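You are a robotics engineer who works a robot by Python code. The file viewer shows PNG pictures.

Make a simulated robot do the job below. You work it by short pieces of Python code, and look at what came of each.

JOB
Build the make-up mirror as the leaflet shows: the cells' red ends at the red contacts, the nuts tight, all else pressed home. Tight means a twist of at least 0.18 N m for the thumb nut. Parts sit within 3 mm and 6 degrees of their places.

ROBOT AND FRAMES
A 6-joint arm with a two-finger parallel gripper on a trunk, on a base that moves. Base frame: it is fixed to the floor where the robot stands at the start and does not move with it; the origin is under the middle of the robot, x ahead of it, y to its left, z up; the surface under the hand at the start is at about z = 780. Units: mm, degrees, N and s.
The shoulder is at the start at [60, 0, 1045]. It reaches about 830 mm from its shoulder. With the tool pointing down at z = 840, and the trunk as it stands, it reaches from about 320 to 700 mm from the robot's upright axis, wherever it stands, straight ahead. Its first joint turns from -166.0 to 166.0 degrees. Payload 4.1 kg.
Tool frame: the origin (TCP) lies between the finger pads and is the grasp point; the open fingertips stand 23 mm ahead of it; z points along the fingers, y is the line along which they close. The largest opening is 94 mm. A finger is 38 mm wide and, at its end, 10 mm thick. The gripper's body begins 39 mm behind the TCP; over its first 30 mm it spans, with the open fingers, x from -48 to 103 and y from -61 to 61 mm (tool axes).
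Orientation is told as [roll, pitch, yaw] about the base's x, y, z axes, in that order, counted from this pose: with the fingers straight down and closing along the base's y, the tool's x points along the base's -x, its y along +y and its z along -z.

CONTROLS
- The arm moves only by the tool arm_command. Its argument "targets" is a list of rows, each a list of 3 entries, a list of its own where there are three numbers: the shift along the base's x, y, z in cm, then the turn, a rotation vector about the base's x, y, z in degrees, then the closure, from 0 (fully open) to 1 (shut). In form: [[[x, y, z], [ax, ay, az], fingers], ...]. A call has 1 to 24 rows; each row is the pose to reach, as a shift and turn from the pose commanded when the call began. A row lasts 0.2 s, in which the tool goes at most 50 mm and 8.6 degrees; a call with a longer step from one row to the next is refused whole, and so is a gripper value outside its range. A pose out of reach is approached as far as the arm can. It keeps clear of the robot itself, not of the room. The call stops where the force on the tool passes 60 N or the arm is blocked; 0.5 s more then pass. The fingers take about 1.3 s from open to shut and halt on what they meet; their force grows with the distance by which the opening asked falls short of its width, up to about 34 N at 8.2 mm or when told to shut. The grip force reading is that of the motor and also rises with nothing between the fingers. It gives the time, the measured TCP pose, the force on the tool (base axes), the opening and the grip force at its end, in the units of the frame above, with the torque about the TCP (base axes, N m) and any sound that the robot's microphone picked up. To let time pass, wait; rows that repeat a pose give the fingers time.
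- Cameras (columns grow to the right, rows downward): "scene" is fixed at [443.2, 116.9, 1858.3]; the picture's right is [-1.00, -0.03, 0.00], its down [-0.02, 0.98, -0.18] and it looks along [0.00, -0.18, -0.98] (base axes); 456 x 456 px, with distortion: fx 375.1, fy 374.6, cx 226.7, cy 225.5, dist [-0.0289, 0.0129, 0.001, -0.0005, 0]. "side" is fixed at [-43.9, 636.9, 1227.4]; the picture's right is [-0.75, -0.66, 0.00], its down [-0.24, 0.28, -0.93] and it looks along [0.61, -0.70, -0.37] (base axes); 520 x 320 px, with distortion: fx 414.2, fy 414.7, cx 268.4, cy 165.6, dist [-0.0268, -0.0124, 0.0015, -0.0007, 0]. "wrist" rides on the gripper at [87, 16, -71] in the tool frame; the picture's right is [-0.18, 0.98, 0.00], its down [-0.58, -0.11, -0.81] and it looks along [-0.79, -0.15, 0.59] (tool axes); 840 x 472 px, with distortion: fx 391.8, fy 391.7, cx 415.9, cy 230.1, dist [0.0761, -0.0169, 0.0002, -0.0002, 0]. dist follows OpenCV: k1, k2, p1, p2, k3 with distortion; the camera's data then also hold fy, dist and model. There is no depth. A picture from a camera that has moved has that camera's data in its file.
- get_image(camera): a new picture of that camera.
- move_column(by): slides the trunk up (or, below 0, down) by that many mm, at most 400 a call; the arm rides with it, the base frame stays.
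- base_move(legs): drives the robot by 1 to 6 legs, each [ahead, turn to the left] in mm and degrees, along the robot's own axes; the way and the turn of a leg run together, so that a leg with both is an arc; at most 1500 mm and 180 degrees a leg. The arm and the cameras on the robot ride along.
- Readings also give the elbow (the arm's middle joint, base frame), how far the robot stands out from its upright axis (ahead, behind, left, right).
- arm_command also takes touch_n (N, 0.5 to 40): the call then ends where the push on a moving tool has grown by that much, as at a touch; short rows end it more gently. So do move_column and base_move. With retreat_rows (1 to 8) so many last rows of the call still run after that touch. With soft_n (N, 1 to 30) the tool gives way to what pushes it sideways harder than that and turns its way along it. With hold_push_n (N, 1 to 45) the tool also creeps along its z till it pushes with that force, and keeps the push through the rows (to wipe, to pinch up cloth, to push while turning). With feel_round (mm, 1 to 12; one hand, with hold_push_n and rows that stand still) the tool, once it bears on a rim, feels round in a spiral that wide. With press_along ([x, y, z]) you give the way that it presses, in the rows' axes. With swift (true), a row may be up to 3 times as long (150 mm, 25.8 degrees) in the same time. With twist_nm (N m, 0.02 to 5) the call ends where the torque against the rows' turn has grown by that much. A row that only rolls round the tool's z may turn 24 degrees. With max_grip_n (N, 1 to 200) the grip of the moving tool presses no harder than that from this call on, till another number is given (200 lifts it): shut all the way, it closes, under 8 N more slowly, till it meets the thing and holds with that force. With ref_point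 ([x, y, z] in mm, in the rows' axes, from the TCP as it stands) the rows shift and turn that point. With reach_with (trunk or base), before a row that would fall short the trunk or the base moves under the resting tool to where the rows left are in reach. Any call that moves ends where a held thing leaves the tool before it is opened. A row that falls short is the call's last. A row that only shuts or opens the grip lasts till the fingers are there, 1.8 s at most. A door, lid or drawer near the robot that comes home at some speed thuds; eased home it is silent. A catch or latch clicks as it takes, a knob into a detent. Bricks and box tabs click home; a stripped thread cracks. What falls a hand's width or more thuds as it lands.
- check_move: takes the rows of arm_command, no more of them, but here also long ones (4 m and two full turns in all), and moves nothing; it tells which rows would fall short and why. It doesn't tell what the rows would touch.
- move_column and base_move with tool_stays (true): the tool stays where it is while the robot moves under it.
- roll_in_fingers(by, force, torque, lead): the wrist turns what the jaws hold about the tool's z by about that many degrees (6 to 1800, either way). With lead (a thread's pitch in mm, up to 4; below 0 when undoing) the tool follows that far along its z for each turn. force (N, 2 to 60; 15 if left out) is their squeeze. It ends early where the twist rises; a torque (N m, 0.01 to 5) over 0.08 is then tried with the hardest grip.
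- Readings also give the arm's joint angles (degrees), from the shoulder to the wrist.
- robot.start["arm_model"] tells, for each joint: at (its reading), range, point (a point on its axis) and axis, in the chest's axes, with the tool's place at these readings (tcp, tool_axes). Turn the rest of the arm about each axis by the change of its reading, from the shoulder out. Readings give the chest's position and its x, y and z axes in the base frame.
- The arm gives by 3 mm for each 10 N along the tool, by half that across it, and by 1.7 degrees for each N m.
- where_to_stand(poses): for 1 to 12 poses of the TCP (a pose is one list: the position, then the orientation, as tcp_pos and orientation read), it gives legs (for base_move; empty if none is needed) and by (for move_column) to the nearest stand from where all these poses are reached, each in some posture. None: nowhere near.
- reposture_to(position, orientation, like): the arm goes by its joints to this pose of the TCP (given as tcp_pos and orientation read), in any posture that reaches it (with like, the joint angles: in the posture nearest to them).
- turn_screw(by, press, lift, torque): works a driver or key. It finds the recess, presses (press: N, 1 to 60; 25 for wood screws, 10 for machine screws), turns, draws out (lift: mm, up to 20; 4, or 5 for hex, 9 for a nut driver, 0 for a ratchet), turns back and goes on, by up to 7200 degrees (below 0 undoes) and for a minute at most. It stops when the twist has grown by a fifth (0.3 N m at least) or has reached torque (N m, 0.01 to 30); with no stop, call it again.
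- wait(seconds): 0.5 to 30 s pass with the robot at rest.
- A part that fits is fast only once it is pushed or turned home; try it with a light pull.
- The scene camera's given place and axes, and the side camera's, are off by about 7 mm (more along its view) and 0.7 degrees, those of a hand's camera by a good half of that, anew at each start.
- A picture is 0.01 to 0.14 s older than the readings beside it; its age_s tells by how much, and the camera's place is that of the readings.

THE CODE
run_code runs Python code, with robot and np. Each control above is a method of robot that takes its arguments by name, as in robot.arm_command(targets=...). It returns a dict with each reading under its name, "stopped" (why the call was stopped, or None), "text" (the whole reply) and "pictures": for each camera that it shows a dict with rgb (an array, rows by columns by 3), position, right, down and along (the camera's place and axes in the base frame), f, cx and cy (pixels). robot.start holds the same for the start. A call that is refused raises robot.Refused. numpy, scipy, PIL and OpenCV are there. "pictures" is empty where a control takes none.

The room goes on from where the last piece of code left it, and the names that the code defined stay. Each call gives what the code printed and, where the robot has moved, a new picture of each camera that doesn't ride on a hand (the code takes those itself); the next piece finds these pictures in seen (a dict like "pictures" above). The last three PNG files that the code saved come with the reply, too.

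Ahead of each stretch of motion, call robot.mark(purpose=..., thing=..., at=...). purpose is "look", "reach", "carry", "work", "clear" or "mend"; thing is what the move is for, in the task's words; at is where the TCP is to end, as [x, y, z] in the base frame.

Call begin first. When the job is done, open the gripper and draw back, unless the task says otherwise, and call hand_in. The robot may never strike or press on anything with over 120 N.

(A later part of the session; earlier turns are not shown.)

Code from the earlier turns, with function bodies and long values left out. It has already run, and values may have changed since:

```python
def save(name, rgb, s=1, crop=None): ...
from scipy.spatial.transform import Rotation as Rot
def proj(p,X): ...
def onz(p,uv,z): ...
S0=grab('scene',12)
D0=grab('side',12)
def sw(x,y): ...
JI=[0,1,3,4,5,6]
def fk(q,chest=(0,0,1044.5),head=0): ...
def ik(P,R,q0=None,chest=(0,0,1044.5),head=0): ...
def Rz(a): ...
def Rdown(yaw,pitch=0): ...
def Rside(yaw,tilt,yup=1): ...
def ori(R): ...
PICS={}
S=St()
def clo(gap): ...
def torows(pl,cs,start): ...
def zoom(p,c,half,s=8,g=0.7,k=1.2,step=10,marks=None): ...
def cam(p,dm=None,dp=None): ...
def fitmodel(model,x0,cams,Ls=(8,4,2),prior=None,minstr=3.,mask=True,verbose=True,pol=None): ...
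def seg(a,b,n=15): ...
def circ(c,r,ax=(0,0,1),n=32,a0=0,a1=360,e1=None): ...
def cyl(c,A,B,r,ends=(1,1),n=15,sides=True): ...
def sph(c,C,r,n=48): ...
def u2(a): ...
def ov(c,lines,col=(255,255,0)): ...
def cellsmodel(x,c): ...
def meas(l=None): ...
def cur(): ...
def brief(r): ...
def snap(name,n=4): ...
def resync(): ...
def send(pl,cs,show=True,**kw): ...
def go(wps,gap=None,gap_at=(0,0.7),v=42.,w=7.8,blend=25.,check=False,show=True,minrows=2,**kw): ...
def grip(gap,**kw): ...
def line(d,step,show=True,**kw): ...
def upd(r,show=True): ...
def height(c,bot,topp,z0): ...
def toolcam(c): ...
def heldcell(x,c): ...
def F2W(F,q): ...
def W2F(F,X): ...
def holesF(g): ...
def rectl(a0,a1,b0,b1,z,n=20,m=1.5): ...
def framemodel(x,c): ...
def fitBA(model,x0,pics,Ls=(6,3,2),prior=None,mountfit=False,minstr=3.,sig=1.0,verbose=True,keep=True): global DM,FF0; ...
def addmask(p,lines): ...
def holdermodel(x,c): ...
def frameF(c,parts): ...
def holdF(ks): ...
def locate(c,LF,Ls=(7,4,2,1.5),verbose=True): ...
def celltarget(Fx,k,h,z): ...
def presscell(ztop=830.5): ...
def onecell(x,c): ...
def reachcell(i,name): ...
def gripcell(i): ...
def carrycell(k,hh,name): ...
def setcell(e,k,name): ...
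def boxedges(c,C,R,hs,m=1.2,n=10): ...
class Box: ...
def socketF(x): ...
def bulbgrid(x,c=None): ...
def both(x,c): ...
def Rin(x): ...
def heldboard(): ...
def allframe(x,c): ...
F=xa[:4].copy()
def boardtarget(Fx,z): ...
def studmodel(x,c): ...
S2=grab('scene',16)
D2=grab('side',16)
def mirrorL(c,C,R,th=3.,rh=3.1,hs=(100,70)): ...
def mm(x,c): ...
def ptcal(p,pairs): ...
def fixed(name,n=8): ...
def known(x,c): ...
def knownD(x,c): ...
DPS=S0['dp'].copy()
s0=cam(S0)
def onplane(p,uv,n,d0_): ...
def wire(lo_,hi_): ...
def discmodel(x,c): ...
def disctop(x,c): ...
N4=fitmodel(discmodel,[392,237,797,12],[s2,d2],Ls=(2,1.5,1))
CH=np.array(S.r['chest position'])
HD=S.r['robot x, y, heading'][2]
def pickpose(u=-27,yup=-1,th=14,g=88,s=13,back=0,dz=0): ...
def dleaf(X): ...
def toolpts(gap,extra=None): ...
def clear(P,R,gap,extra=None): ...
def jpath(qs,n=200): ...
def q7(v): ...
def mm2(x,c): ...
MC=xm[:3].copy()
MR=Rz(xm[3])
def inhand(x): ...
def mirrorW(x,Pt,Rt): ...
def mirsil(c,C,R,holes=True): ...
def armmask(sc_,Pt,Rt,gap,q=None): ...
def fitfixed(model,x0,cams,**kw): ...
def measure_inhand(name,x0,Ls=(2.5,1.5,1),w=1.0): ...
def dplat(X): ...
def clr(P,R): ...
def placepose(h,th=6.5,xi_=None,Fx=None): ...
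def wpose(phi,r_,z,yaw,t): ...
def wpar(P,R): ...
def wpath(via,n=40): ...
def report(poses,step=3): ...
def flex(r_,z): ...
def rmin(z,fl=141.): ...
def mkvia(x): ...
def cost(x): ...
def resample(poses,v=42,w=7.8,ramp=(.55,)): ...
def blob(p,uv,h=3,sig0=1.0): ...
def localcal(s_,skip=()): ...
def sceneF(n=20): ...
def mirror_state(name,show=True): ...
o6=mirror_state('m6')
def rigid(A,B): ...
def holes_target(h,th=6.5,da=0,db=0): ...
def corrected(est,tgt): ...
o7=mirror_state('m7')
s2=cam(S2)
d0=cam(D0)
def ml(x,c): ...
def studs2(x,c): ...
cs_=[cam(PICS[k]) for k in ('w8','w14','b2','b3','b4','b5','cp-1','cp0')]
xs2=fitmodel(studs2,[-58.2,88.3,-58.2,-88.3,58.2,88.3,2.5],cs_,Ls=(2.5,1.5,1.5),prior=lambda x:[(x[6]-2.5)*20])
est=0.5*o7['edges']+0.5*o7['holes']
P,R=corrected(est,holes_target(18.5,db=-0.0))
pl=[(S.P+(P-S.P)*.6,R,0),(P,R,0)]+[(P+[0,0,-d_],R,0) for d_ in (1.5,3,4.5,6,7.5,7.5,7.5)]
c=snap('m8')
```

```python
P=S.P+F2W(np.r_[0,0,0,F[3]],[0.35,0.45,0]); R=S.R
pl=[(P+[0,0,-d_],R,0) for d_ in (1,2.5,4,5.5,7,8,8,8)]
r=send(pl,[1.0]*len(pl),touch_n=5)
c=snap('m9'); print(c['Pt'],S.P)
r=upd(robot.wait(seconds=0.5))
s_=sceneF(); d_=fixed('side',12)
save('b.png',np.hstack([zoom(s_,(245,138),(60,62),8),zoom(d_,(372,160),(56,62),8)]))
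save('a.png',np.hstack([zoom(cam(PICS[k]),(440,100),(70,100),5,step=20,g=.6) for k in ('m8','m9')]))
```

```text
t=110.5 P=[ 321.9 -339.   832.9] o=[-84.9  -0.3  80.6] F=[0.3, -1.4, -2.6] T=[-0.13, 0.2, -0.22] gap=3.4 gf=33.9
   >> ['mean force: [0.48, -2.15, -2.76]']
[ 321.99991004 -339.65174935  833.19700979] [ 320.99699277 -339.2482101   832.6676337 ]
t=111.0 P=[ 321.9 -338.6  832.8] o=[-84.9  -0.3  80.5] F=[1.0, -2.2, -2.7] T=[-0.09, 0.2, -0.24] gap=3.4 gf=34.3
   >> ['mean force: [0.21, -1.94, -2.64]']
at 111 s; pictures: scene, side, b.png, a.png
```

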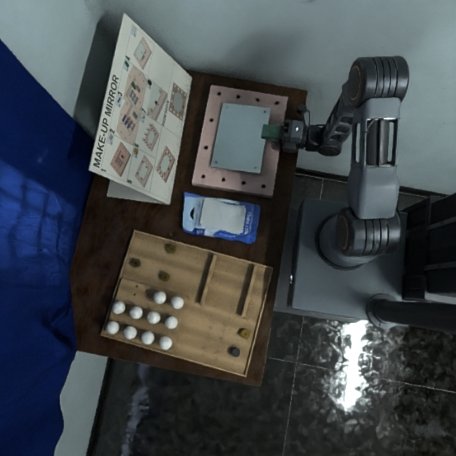

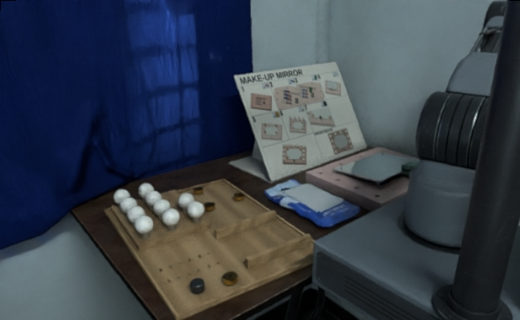

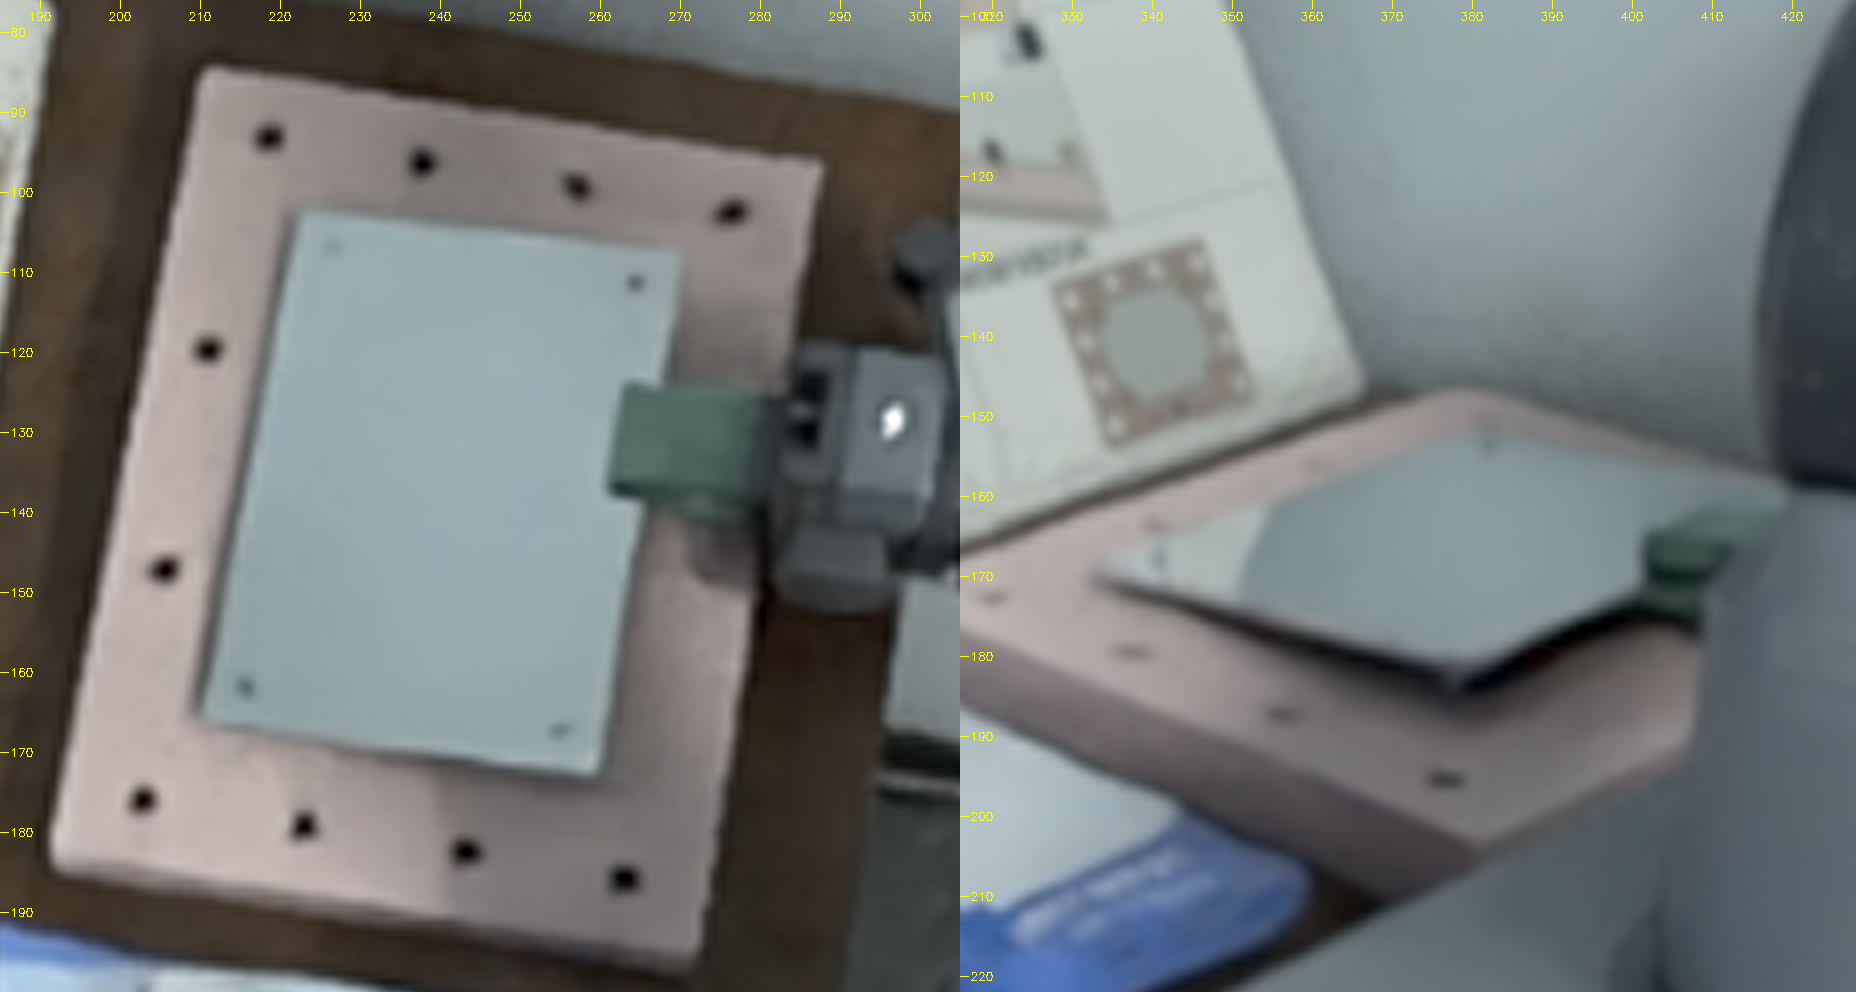

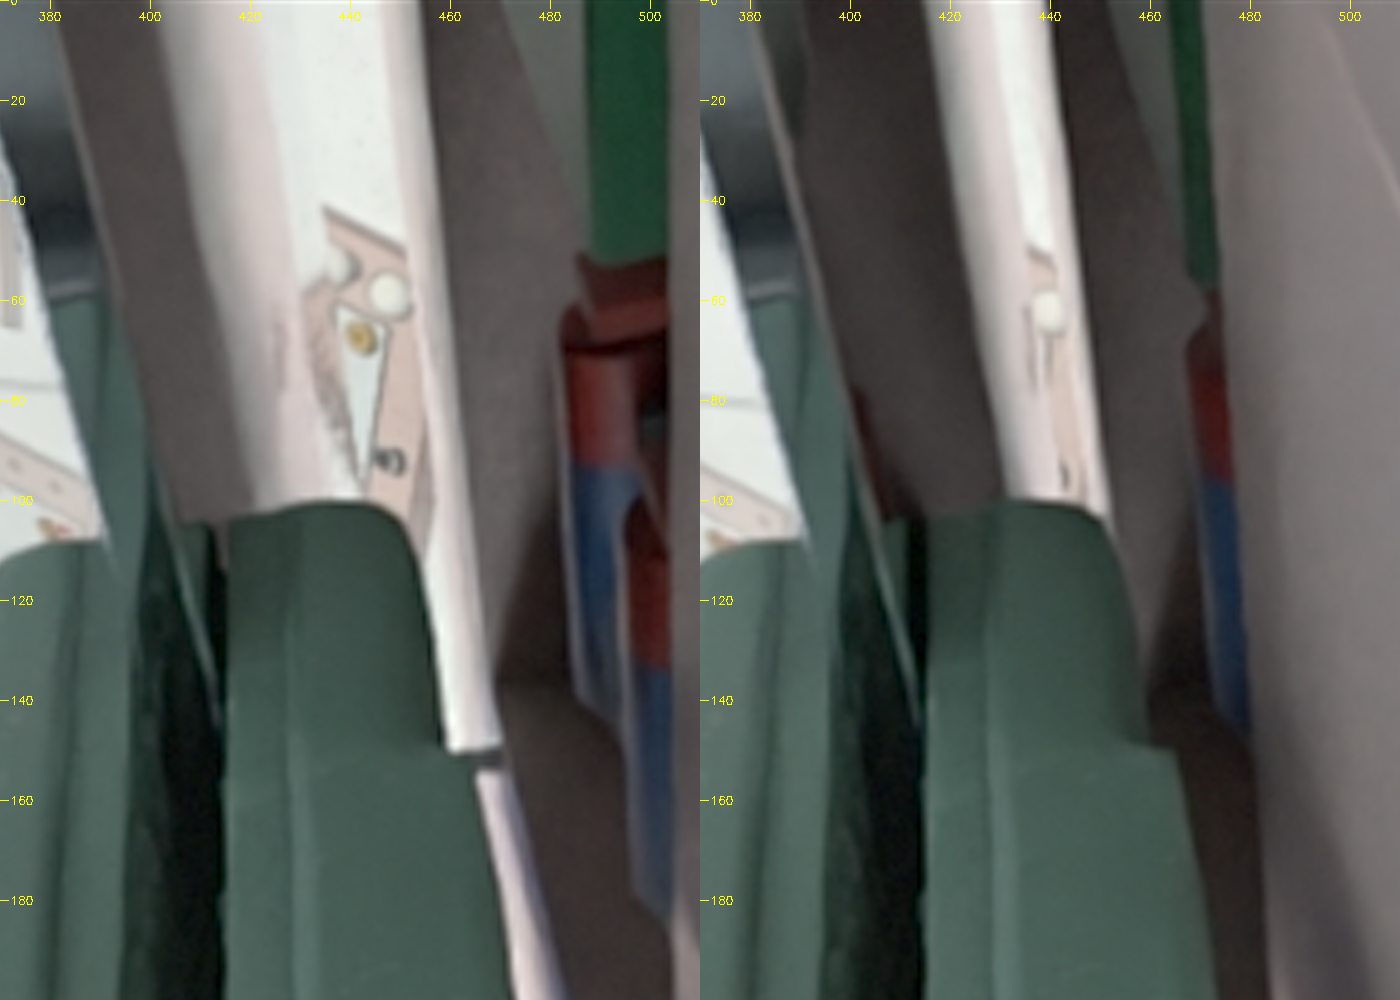

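```python
P=S.P+F2W(np.r_[0,0,0,F[3]],[0.0,-0.7,-0.3]); R=S.R
gaps=[0,0,3,6.5,10,13.5,13.5]
r=send([(P,R,0)]*len(gaps),[clo(g) for g in gaps])
c=snap('m10'); print(c['Pt'],S.P)
s_=sceneF(); d_=fixed('side',12)
save('b.png',np.hstack([zoom(s_,(245,138),(60,62),8),zoom(d_,(372,160),(56,62),8)]))
save('a.png',zoom(c,(440,130),(120,130),4,step=20,g=.6))
```

```text
t=112.7 P=[ 322.4 -339.   832.2] o=[-84.8  -0.2  80.7] F=[0.1, 0.2, -1.0] T=[-0.05, 0.01, -0.02] gap=13.9 gf=0.1
   >> ['mean force: [0.13, 0.03, -0.2]']
[ 322.55904468 -339.9857194   832.23544894] [ 320.88875547 -339.93979139  832.3676337 ]
at 113 s; pictures: scene, side, b.png, a.png
```

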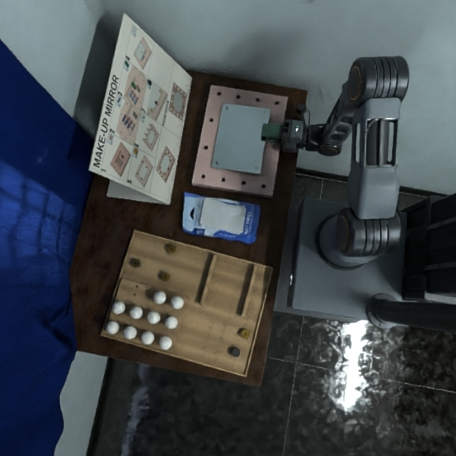

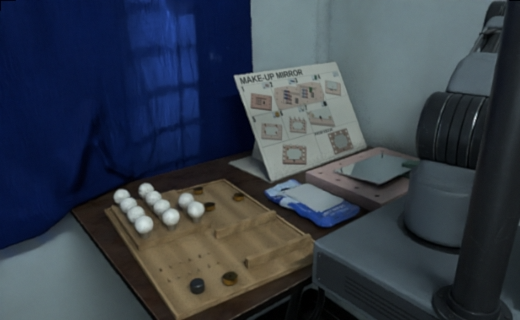

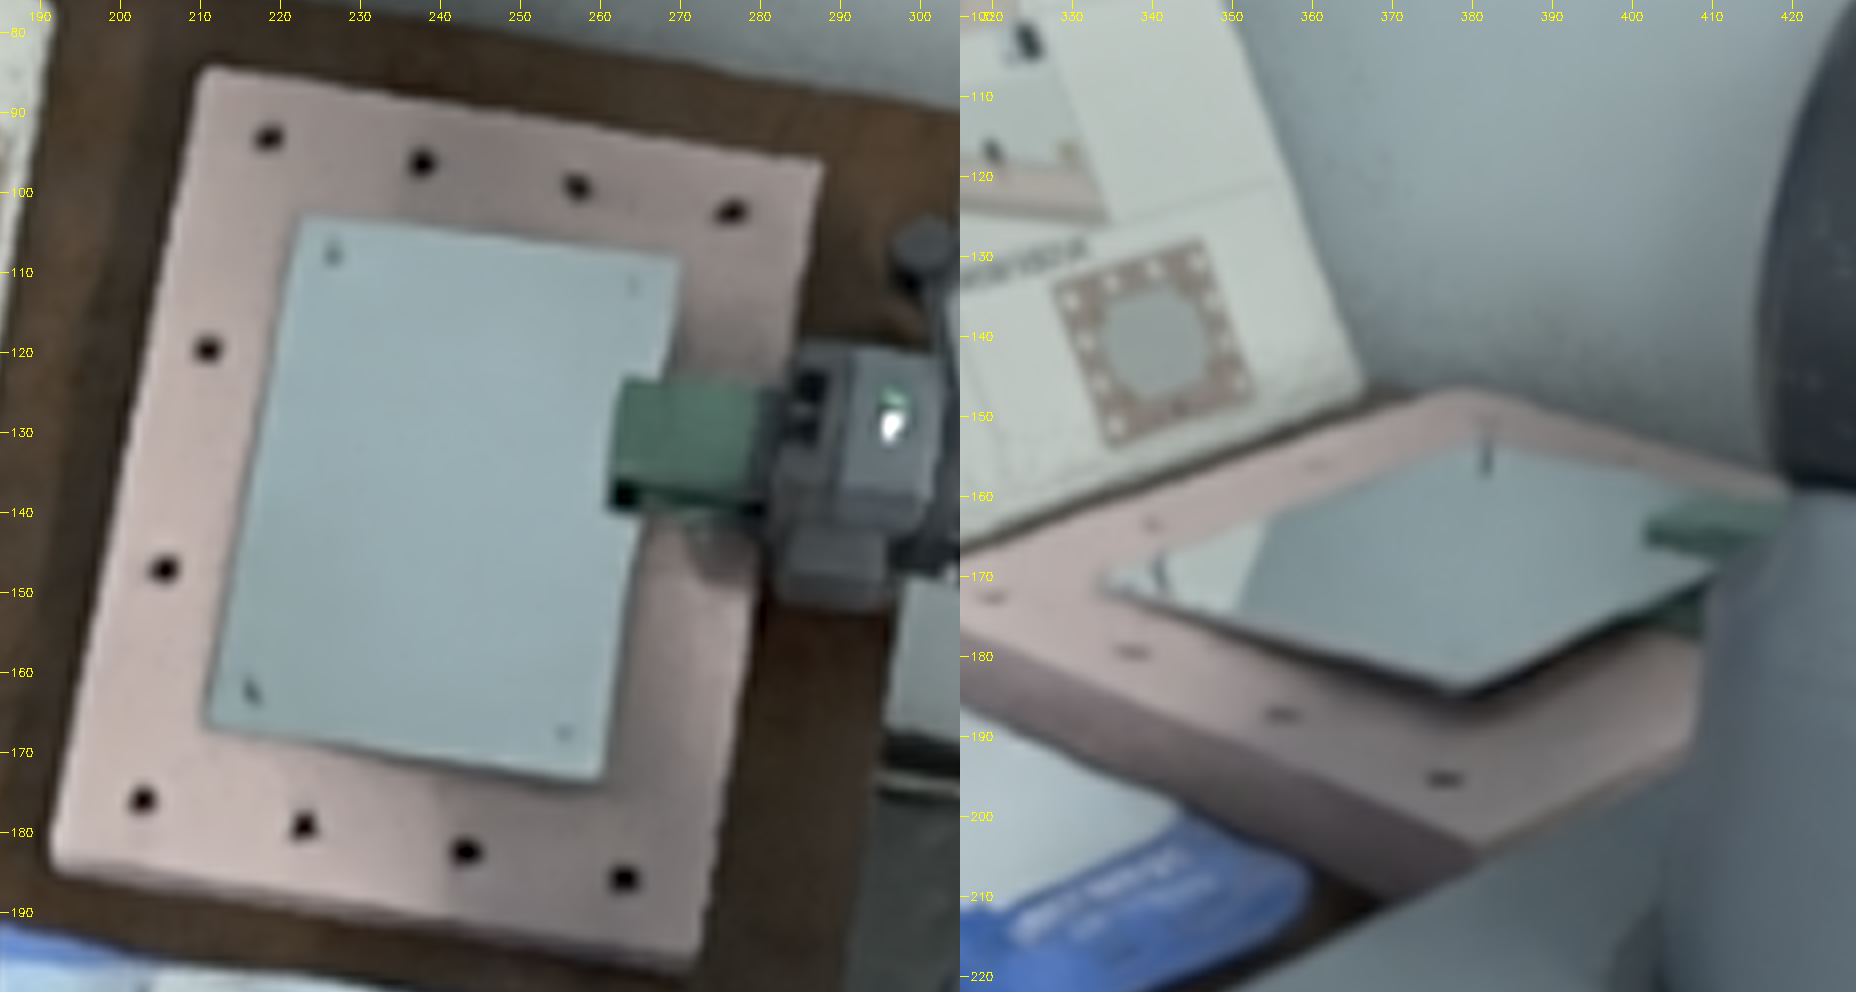

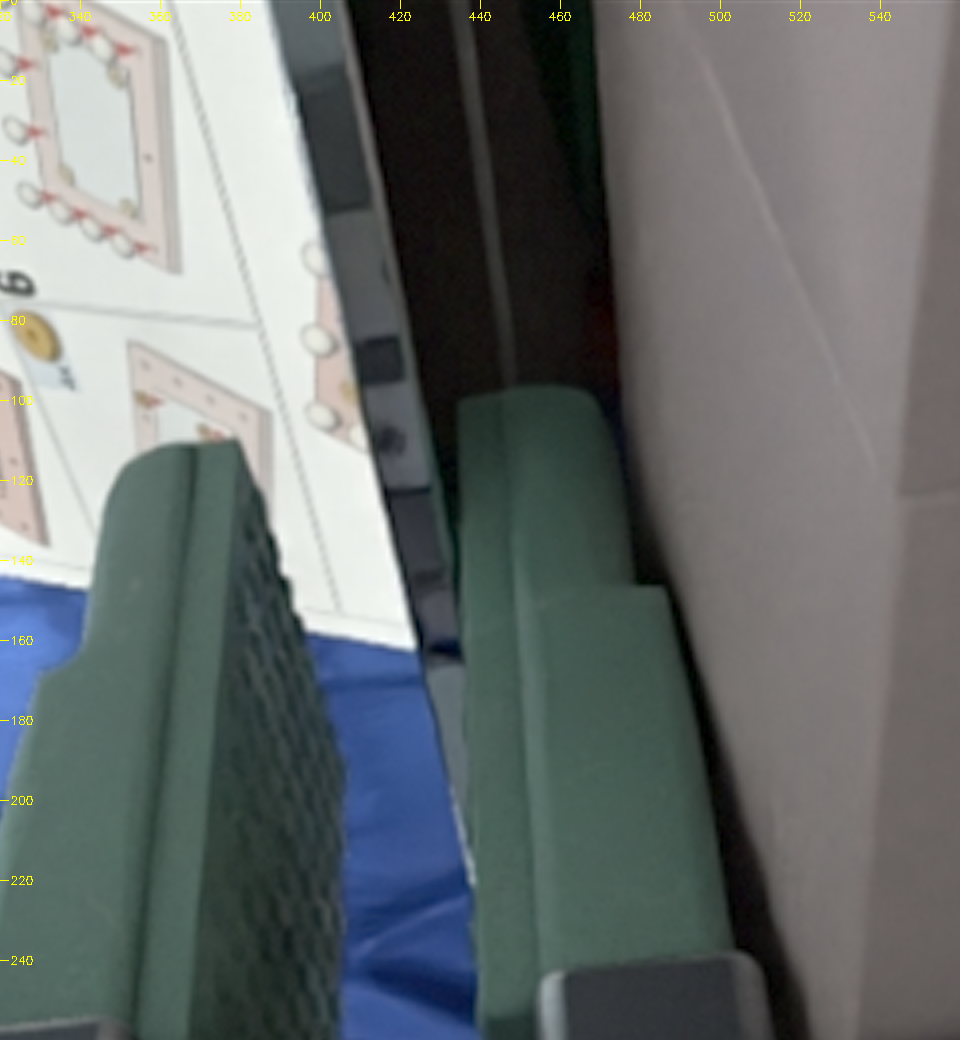

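```python
robot.mark(purpose='clear',thing='mirror',at=list(S.P-S.R[:,2]*22))
r=line(-S.R[:,2]*22,2.5,touch_n=6)
c=snap('m11'); print(c['Pt'],S.P)
s_=sceneF(); d_=fixed('side',12)
C=F2W(F,[0,0,4]); Rm_=Rz(F[3]+90)
save('b.png',np.hstack([zoom(s_,(245,138),(60,62),8,marks=[ov(s_,mirsil(s_,C,Rm_),(255,0,0))]),zoom(d_,(372,160),(56,62),8,marks=[ov(d_,mirsil(d_,C,Rm_),(255,0,0))])]))
save('a.png',zoom(c,(440,130),(120,130),4,step=20,g=.6))
```

```text
t=114.8 P=[ 301.5 -335.2  834. ] o=[-84.8  -0.1  80.7] F=[-1.0, -0.3, -0.1] T=[-0.01, 0.04, -0.01] gap=13.8 gf=0.1
[ 301.96544764 -336.43042481  833.99375725] [ 299.25654793 -336.42382904  834.28742689]
at 115 s; pictures: scene, side, b.png, a.png
```

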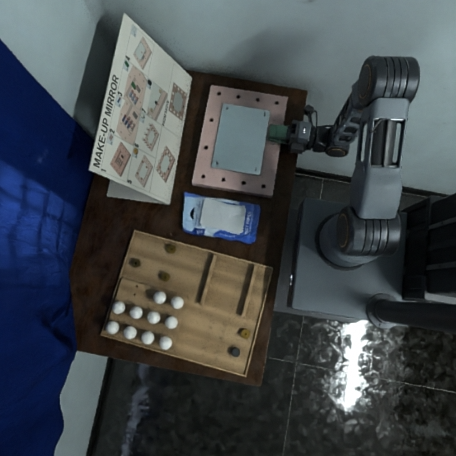

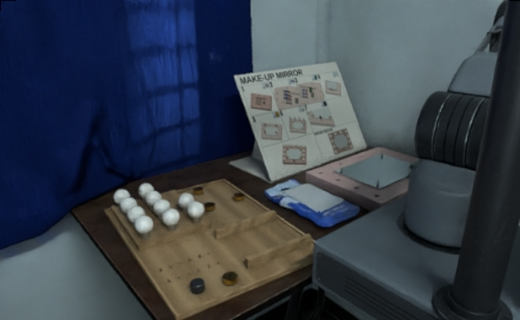

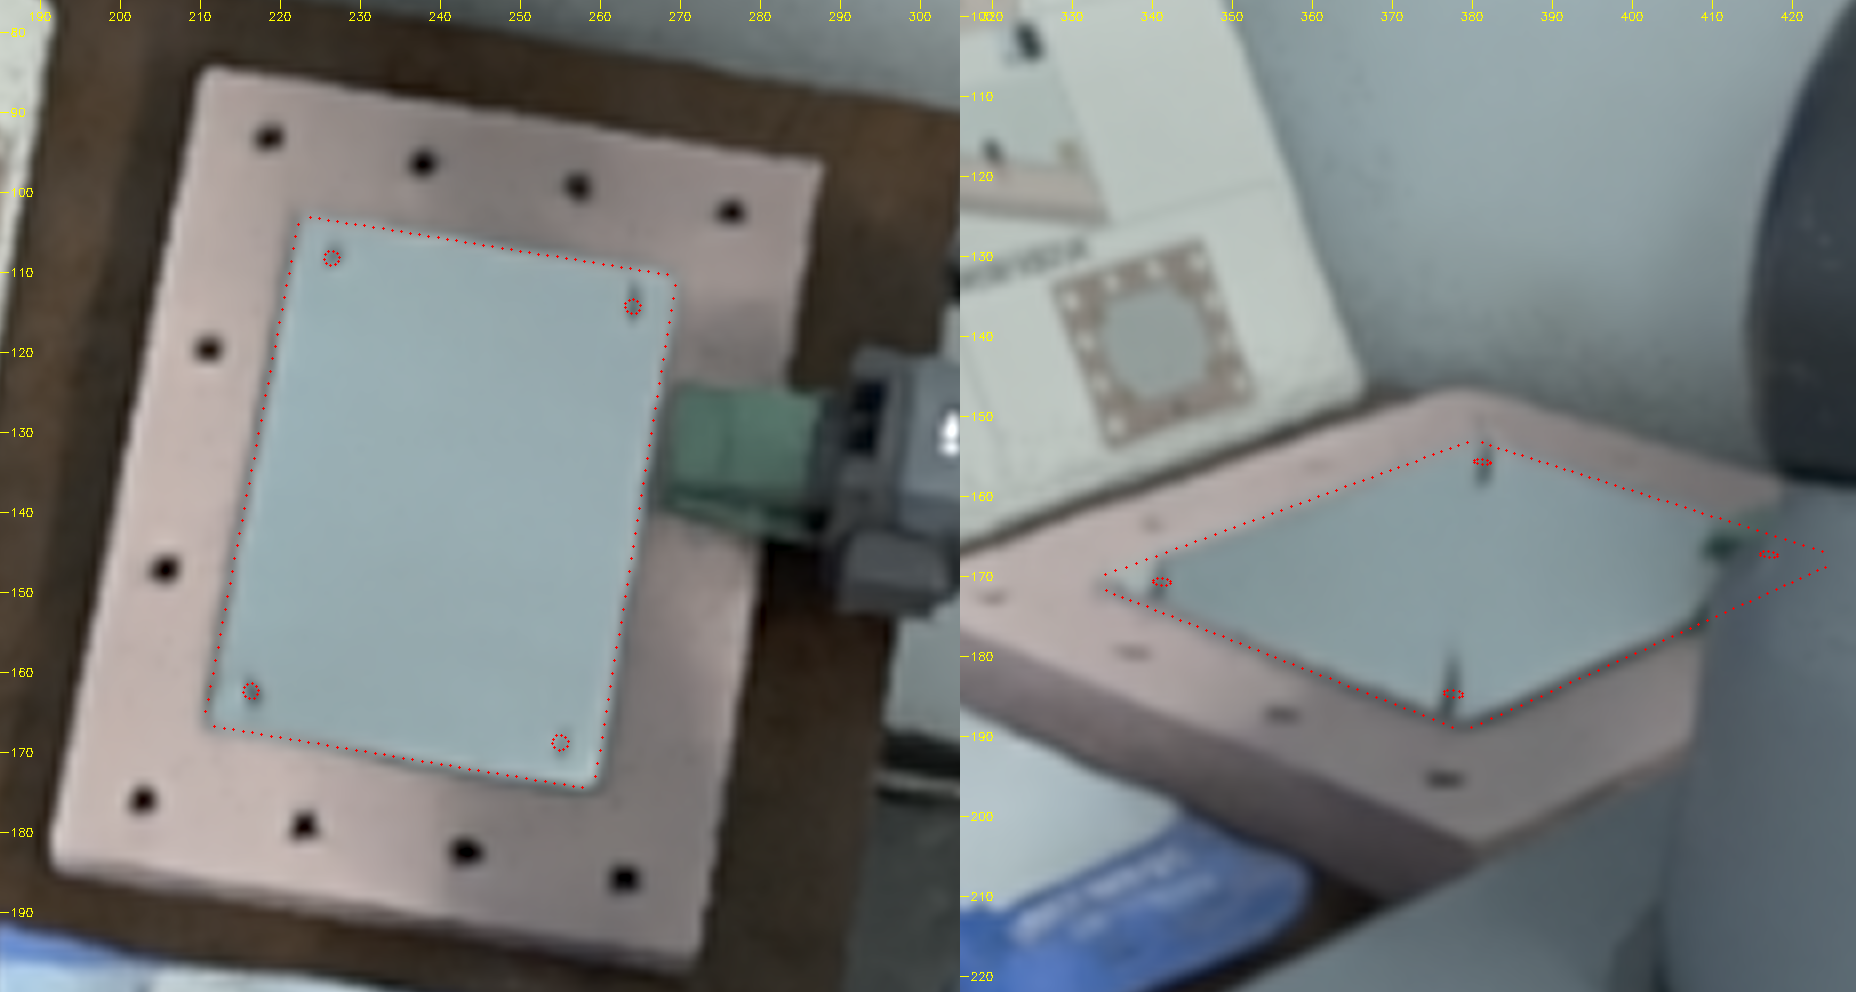

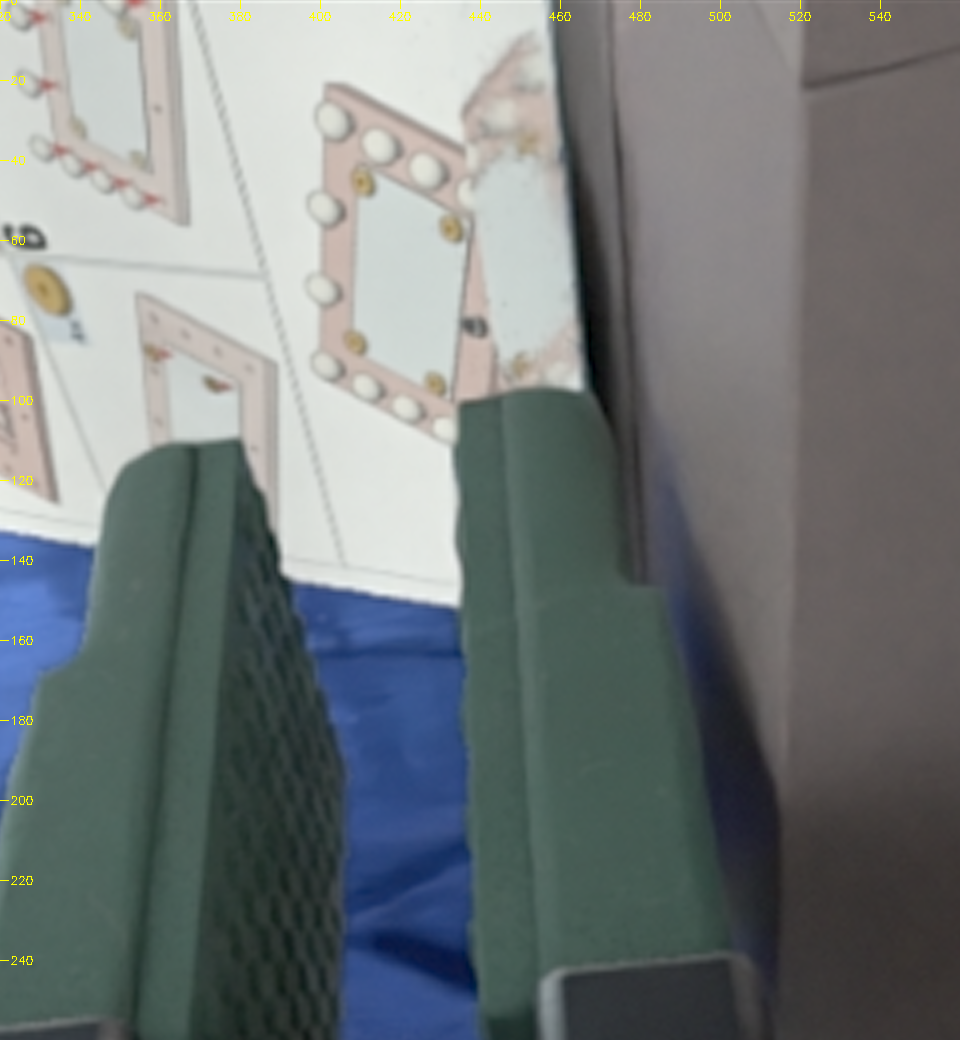

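```python
c0,c1,c2=[cam(PICS[k]) for k in ('w0','w1','w2')]
FLOOR=785.6
def nutmodel(x,c): return cyl(c,[x[0],x[1],FLOOR],[x[0],x[1],x[2]],x[3],n=4)+[circ(x[:3],x[4],n=10)]
NUT=[]
for X0,cs_ in (((615,87,797),[c0,c2]),((700.5,49,797),[c0,c1,c2]),(onz(c0,sw(783,175),797),[c0])):
    NUT.append(fitmodel(nutmodel,np.r_[X0,12.5,2.3],cs_,Ls=(3,2,1.5),prior=(lambda x:[(x[2]-NUT[0][2])*5]) if len(cs_)==1 else None))
save('a.png',np.hstack([zoom(c2,(403,228),(25,25),12,marks=[ov(c2,nutmodel(NUT[0],c2))]),zoom(c1,(535,78),(25,25),12,marks=[ov(c1,nutmodel(NUT[1],c1))]),zoom(c0,(391,85),(25,25),12,marks=[ov(c0,nutmodel(NUT[2],c0))])]))
# wall: foot line of the skirting in the overhead picture
save('b.png',zoom(cam(S0),(345,175),(60,30),12,g=.5))
Pn=np.r_[NUT[2][:2],850]; Rn=Rdown(-14.4)
qn1,e=ik(Pn,Rn,[-5,40,0,100,0,40,10],CH,HD); qnow=np.array(S.r['joint angles']); print(qn1.round(0),qnow)
qa,e=ik(S.P+[0,0,60],Rside(F[3],14,-1),qnow,CH,HD); qb,e=ik(Pn+[-25,-20,55],Rn,qn1,CH,HD); print(qa.round(0),qb.round(0))
qs=[qnow,qa,q7([62,26,136,-42,-42,-62]),q7([42,18,134,-4,-14,-40]),q7([22,20,126,0,12,-16]),qb,qn1]
JP=jpath(qs); poses=[fk(q,CH,HD)[:2] for q in JP]
TP=toolpts(40)[::3]
for q,(P,R) in list(zip(JP,poses))[::14]+[(JP[-1],poses[-1])]: print(q[JI].round(0),P.round(0),R[:,2].round(2),clr(P,R).round(0))
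print(len(resample(poses)))
```

```text
fit [616.88  85.42 797.34  12.25   2.36] n [52, 30] med 0.19
fit [703.63  47.19 797.07  12.13   2.2 ] n [39, 32, 35] med 0.13
fit [603.06   5.17 795.7   12.49   2.5 ] n [51] med 0.10
[-10.  40.   0.  99.  -0.  40.  17.] [ 82.4  56.1   0.  127.4 -80.9 -85.3 -93.3]
[ 82.  39.   0. 135. -82. -75. -83.] [ -8.  30.   0. 105.  -0.  44.  14.]
[ 82.  56. 127. -81. -85. -93.] [ 300. -335.  835.] [ 0.98 -0.16 -0.09] [267.  79.  66. 518. -33.]
[ 82.  43. 133. -82. -79. -87.] [ 300. -334.  883.] [ 0.97 -0.14 -0.18] [278.  79.  66. 521.  19.]
[ 81.  36. 135. -81. -71. -80.] [ 301. -344.  897.] [ 0.94 -0.17 -0.3 ] [283.  73.  72. 528.  38.]
[ 76.  32. 136. -71. -62. -74.] [ 315. -366.  900.] [ 0.87 -0.29 -0.4 ] [268.  61.  83. 530.  39.]
[ 69.  29. 136. -56. -52. -68.] [ 333. -385.  901.] [ 0.77 -0.42 -0.48] [247.  59. 103. 523.  38.]
[ 62.  26. 136. -42. -42. -62.] [ 350. -391.  903.] [ 0.66 -0.51 -0.55] [231.  72. 120. 510.  39.]
[ 56.  23. 136. -29. -34. -56.] [ 363. -393.  913.] [ 0.57 -0.57 -0.6 ] [220.  95. 134. 496.  47.]
[ 51.  20. 135. -15. -26. -50.] [ 379. -385.  923.] [ 0.49 -0.59 -0.64] [209. 110. 130. 484.  57.]
[ 44.  18. 134.  -5. -17. -42.] [ 404. -359.  923.] [ 0.45 -0.53 -0.71] [190. 142. 104. 463.  58.]
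[ 36.  18. 132.  -2.  -6. -33.] [ 437. -313.  911.] [ 0.42 -0.4  -0.81] [162. 195. 107. 425.  49.]
[ 27.  19. 129.  -0.   6. -22.] [ 476. -258.  905.] [ 0.37 -0.26 -0.89] [132. 252. 141. 370.  47.]
[ 17.  21. 123.  -0.  18. -11.] [ 513. -192.  904.] [ 0.28 -0.13 -0.95] [109. 316. 173. 303.  51.]
[  4.  24. 116.  -0.  33.   2.] [ 544. -104.  908.] [ 0.12 -0.03 -0.99] [101. 403. 199. 220.  59.]
[ -6.  28. 108.  -0.  44.  12.] [568. -29. 909.] [ 0.01 -0.   -1.  ] [106. 480. 226. 146.  62.]
[-10.  37. 101.  -0.  42.  16.] [597.   2. 868.] [-0. -0. -1.] [ 93. 517. 237.  98.  21.]
[-10.  40.  99.  -0.  40.  17.] [603.   5. 850.] [ 0. -0. -1.] [ 88. 520. 239.  90.   3.]
25
at 115 s; pictures: a.png, b.png
```

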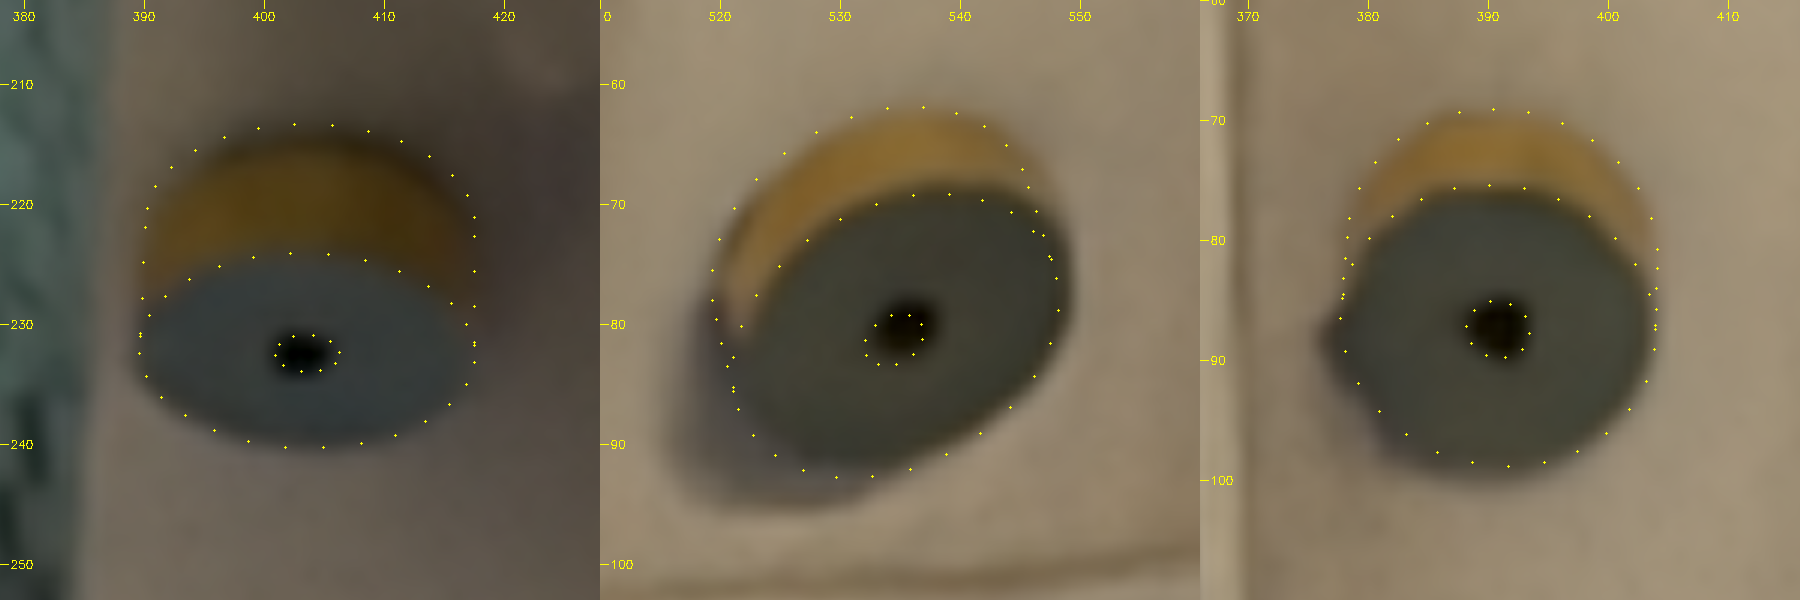

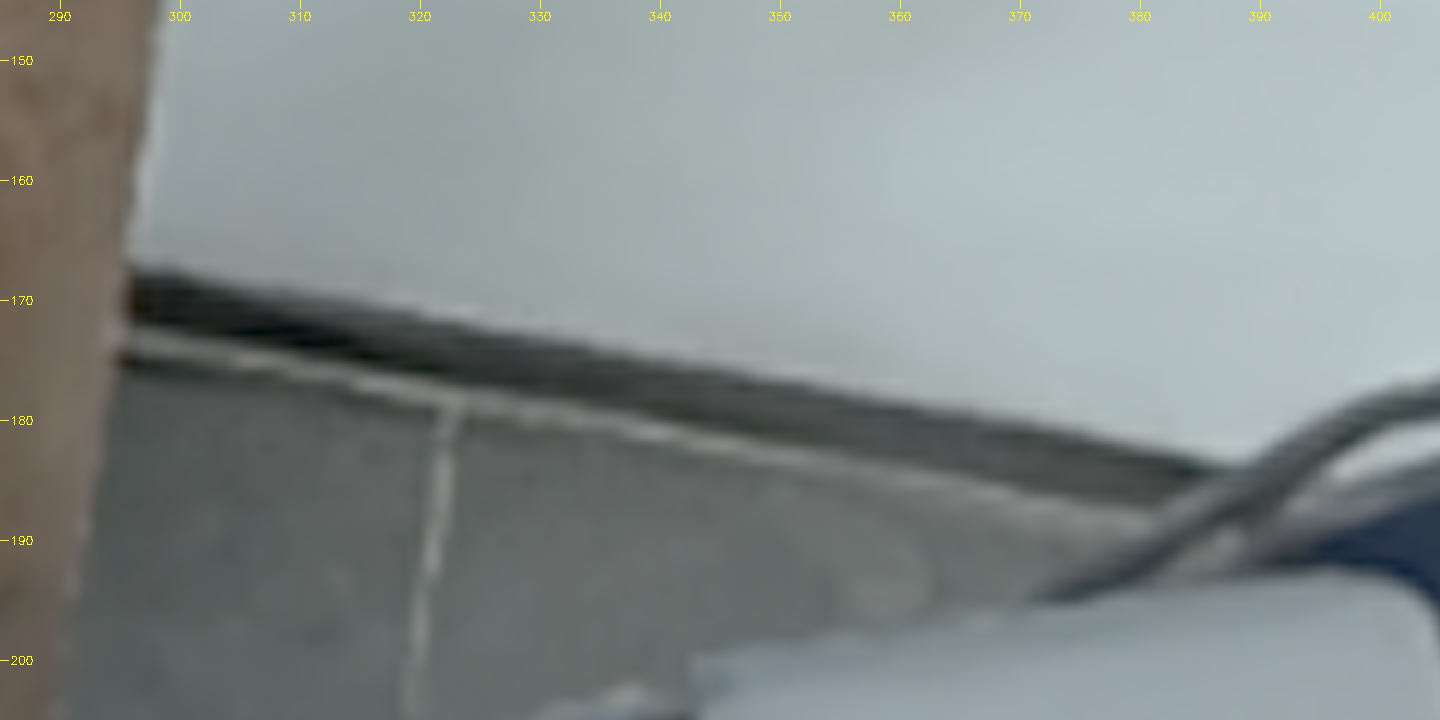

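```python
print([W2F(F,onz(s0,q,0)).round(0) for q in [(297,172.3),(378,186.8)]])
NUT=[NUT[2],NUT[0],NUT[1],np.r_[N4[:2],797,12.3,2.3]]
robot.mark(purpose='reach',thing='first thumb nut',at=[NUT[0][0],NUT[0][1],812])
poses[0]=cur(); pl=resample(poses,v=42,w=7.6); n=len(pl); print(n)
cs=[clo(13.5+(36-13.5)*np.clip((f-0.2)/0.4,0,1)) for _,_,f in pl]
idx=np.unique(np.linspace(0,n-1,24).round().astype(int)); print(robot.check_move(targets=torows([pl[i] for i in idx],[cs[i] for i in idx],cur()))['text'])
if n>24: pl=resample(poses,v=45,w=8.1); n=len(pl); cs=[clo(13.5+(36-13.5)*np.clip((f-0.2)/0.4,0,1)) for _,_,f in pl]; print(n)
r=send(pl[:24],cs[:24]); print(r['joint angles'])
if n>24: r=send(pl[24:],cs[24:])
c=snap('n0'); x=fitmodel(nutmodel,np.r_[NUT[0][:2],797,12.3,2.3],[c],Ls=(10,5,2,1.5),prior=lambda x:[(x[2]-797)*1])
save('a.png',zoom(c,(420,110),(160,110),4,step=20,marks=[ov(c,nutmodel(x,c))]))
```

```text
[array([-296., -211., -810.]), array([-722., -206., -810.])]
25
every row is in reach
24
t=120.1 P=[606.4   7.  849.7] o=[ -0.    0.1 -14.4] F=[-0.3, 0.0, 0.0] T=[-0.02, -0.01, 0.03] gap=36.2 gf=0.1
[-10.3, 40.6, 0.0, 98.7, 0.0, 40.9, 16.7]
fit [603.32   6.31 794.77  12.76   2.83] n [52] med 0.20
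at 120 s; pictures: scene, side, a.png
```

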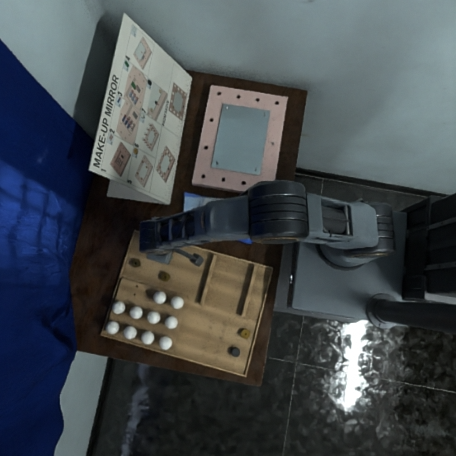

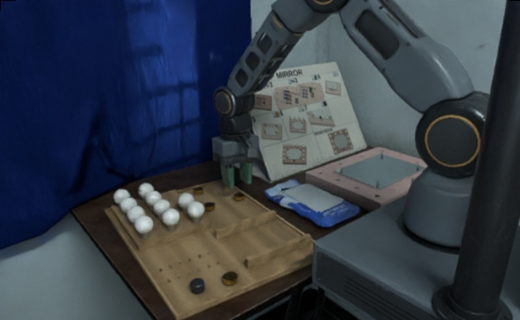

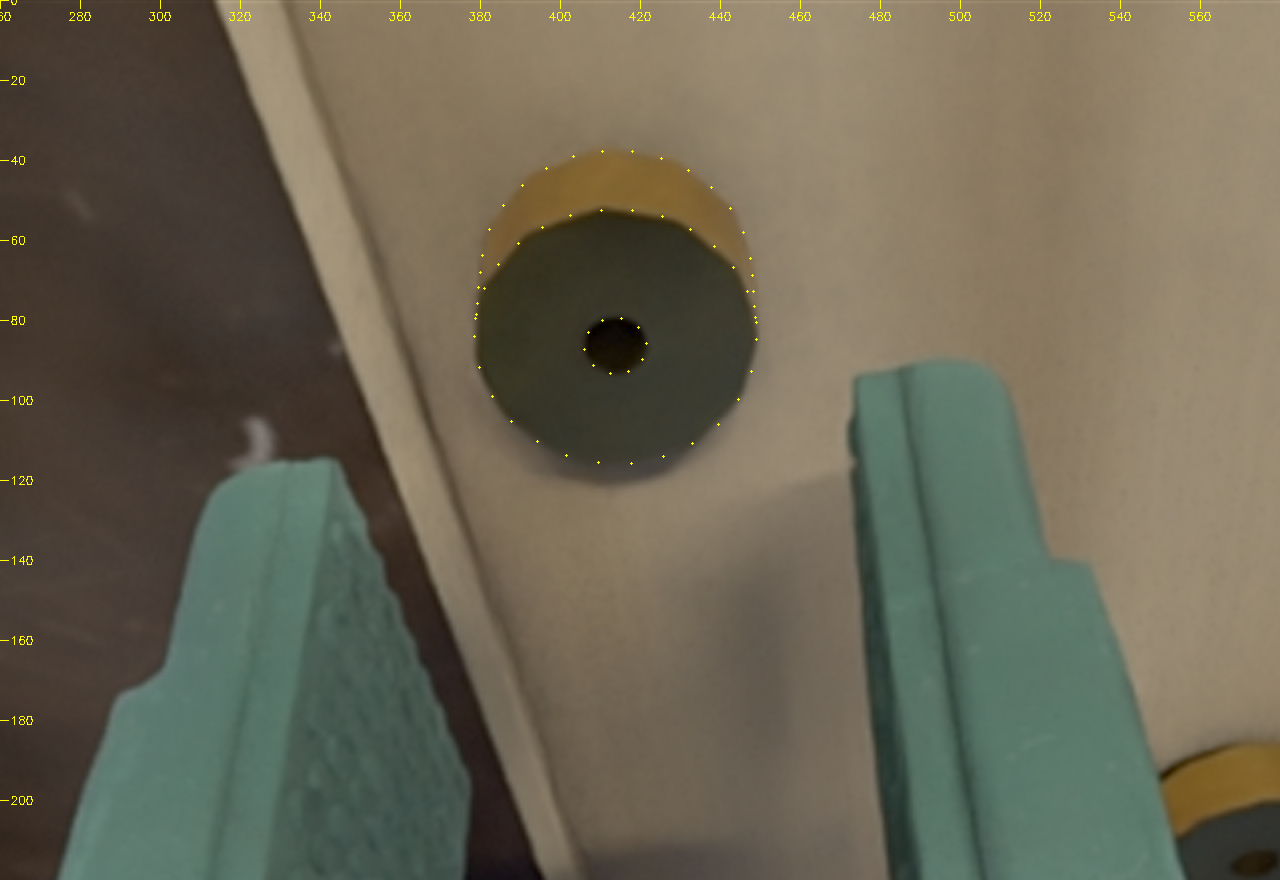

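```python
NZ=795.3
def poly(C,r,ph,n=12,m=4):
    V=[np.array(C)+r*u2(ph+360/n*(i+.5)) for i in range(n+1)]
    return [seg(V[i]*.85+V[i+1]*.15,V[i]*.15+V[i+1]*.85,m) for i in range(n)]
def nutpoly(x,c): return poly(x[:3],x[3],x[4])+[circ(x[:3],2.8,n=14)]
def fitnut(c,X0,z=NZ):
    x=fitmodel(lambda x,c:cyl(c,[x[0],x[1],z-10],[x[0],x[1],z],12.75,n=4)+[circ([x[0],x[1],z],2.8,n=12)],X0[:2],[c],Ls=(12,6,3,2),verbose=False)
    best=None
    for ph in (0,10,20):
        y=fitmodel(lambda y,c:nutpoly([y[0],y[1],z,y[2],y[3]],c),[x[0],x[1],13,ph],[c],Ls=(2.5,1.5),verbose=False,prior=lambda y:[(y[2]-13)*3])
        if best is None or fitmodel.med<best[0]: best=(fitmodel.med,y,fitmodel.n)
    print('nut',best[1].round(2),'med %.2f'%best[0],best[2]); return best[1]
y=fitnut(c,NUT[0])
for q in [(333,0),(360,80),(408,215),(314,0),(345,90)]: print(((onz(c,q,792)-np.r_[y[:2],0])@Rz(-14.4)).round(1))
save('a.png',zoom(c,(414,80),(60,50),9,marks=[ov(c,nutpoly([y[0],y[1],NZ,y[2],y[3]],c))]))
print(c['Pt'],S.P)
```

```text
nut [603.02   6.39  13.03  -4.03] med 0.10 [39]
[-31.1 -19.2 792. ]
[ -4.  -19.2 792. ]
[ 77.  -17.9 792. ]
[-32.1 -24.9 792. ]
[ -1. -26. 792.]
[606.30108891   6.6077046  849.7086293 ] [603.06124889   5.16998117 850.        ]
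at 120 s; pictures: a.png
```

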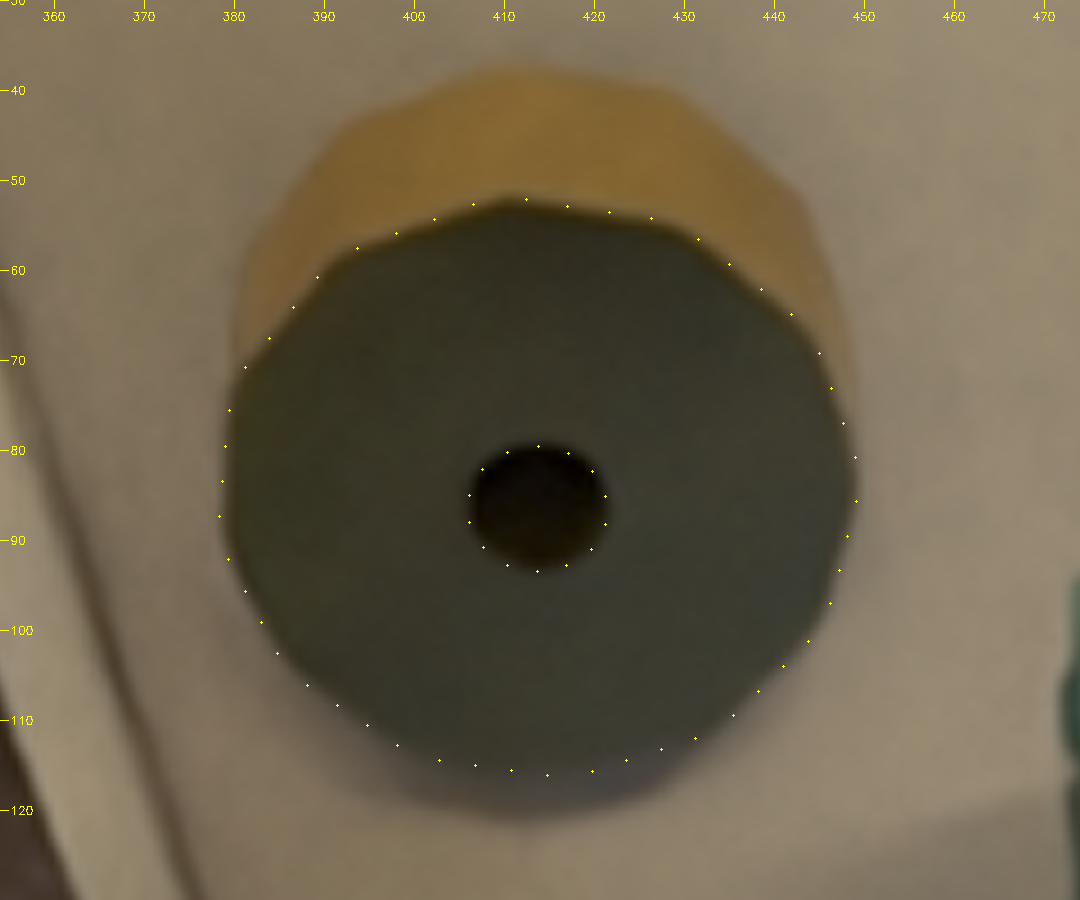

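```python
N0=np.r_[y[:2],0]; RT=Rz(-14.4)
cs_=[cam(PICS[k]) for k in ('n0','w0','w1','b0')]
def wallm(x,c): return [N0+seg((-35,x[0],x[1]),(105,x[0],x[1]),40)@RT.T]
xo=fitmodel(wallm,[-25,792],cs_[:3],Ls=(3,2,1.5))
def wall2(x,c): return [N0+seg((-35,v,z_),(105,v,z_),30)@RT.T for v,z_ in ((xo[0],xo[1]),(xo[0]+x[0],xo[1]),(xo[0]+x[0],FLOOR))]
save('a.png',np.hstack([zoom(cs_[0],(350,60),(50,60),7,marks=[ov(cs_[0],wall2([4],0))]),zoom(cs_[1],(375,100),(30,60),7,marks=[ov(cs_[1],wall2([4],0))]),zoom(cs_[2],(440,60),(30,60),7,marks=[ov(cs_[2],wall2([4],0))])]))
save('b.png',zoom(d0,(235,195),(35,20),20))
```

```text
fit [-26.79 786.43] n [36, 16, 16] med 0.12
at 120 s; pictures: a.png, b.png
```

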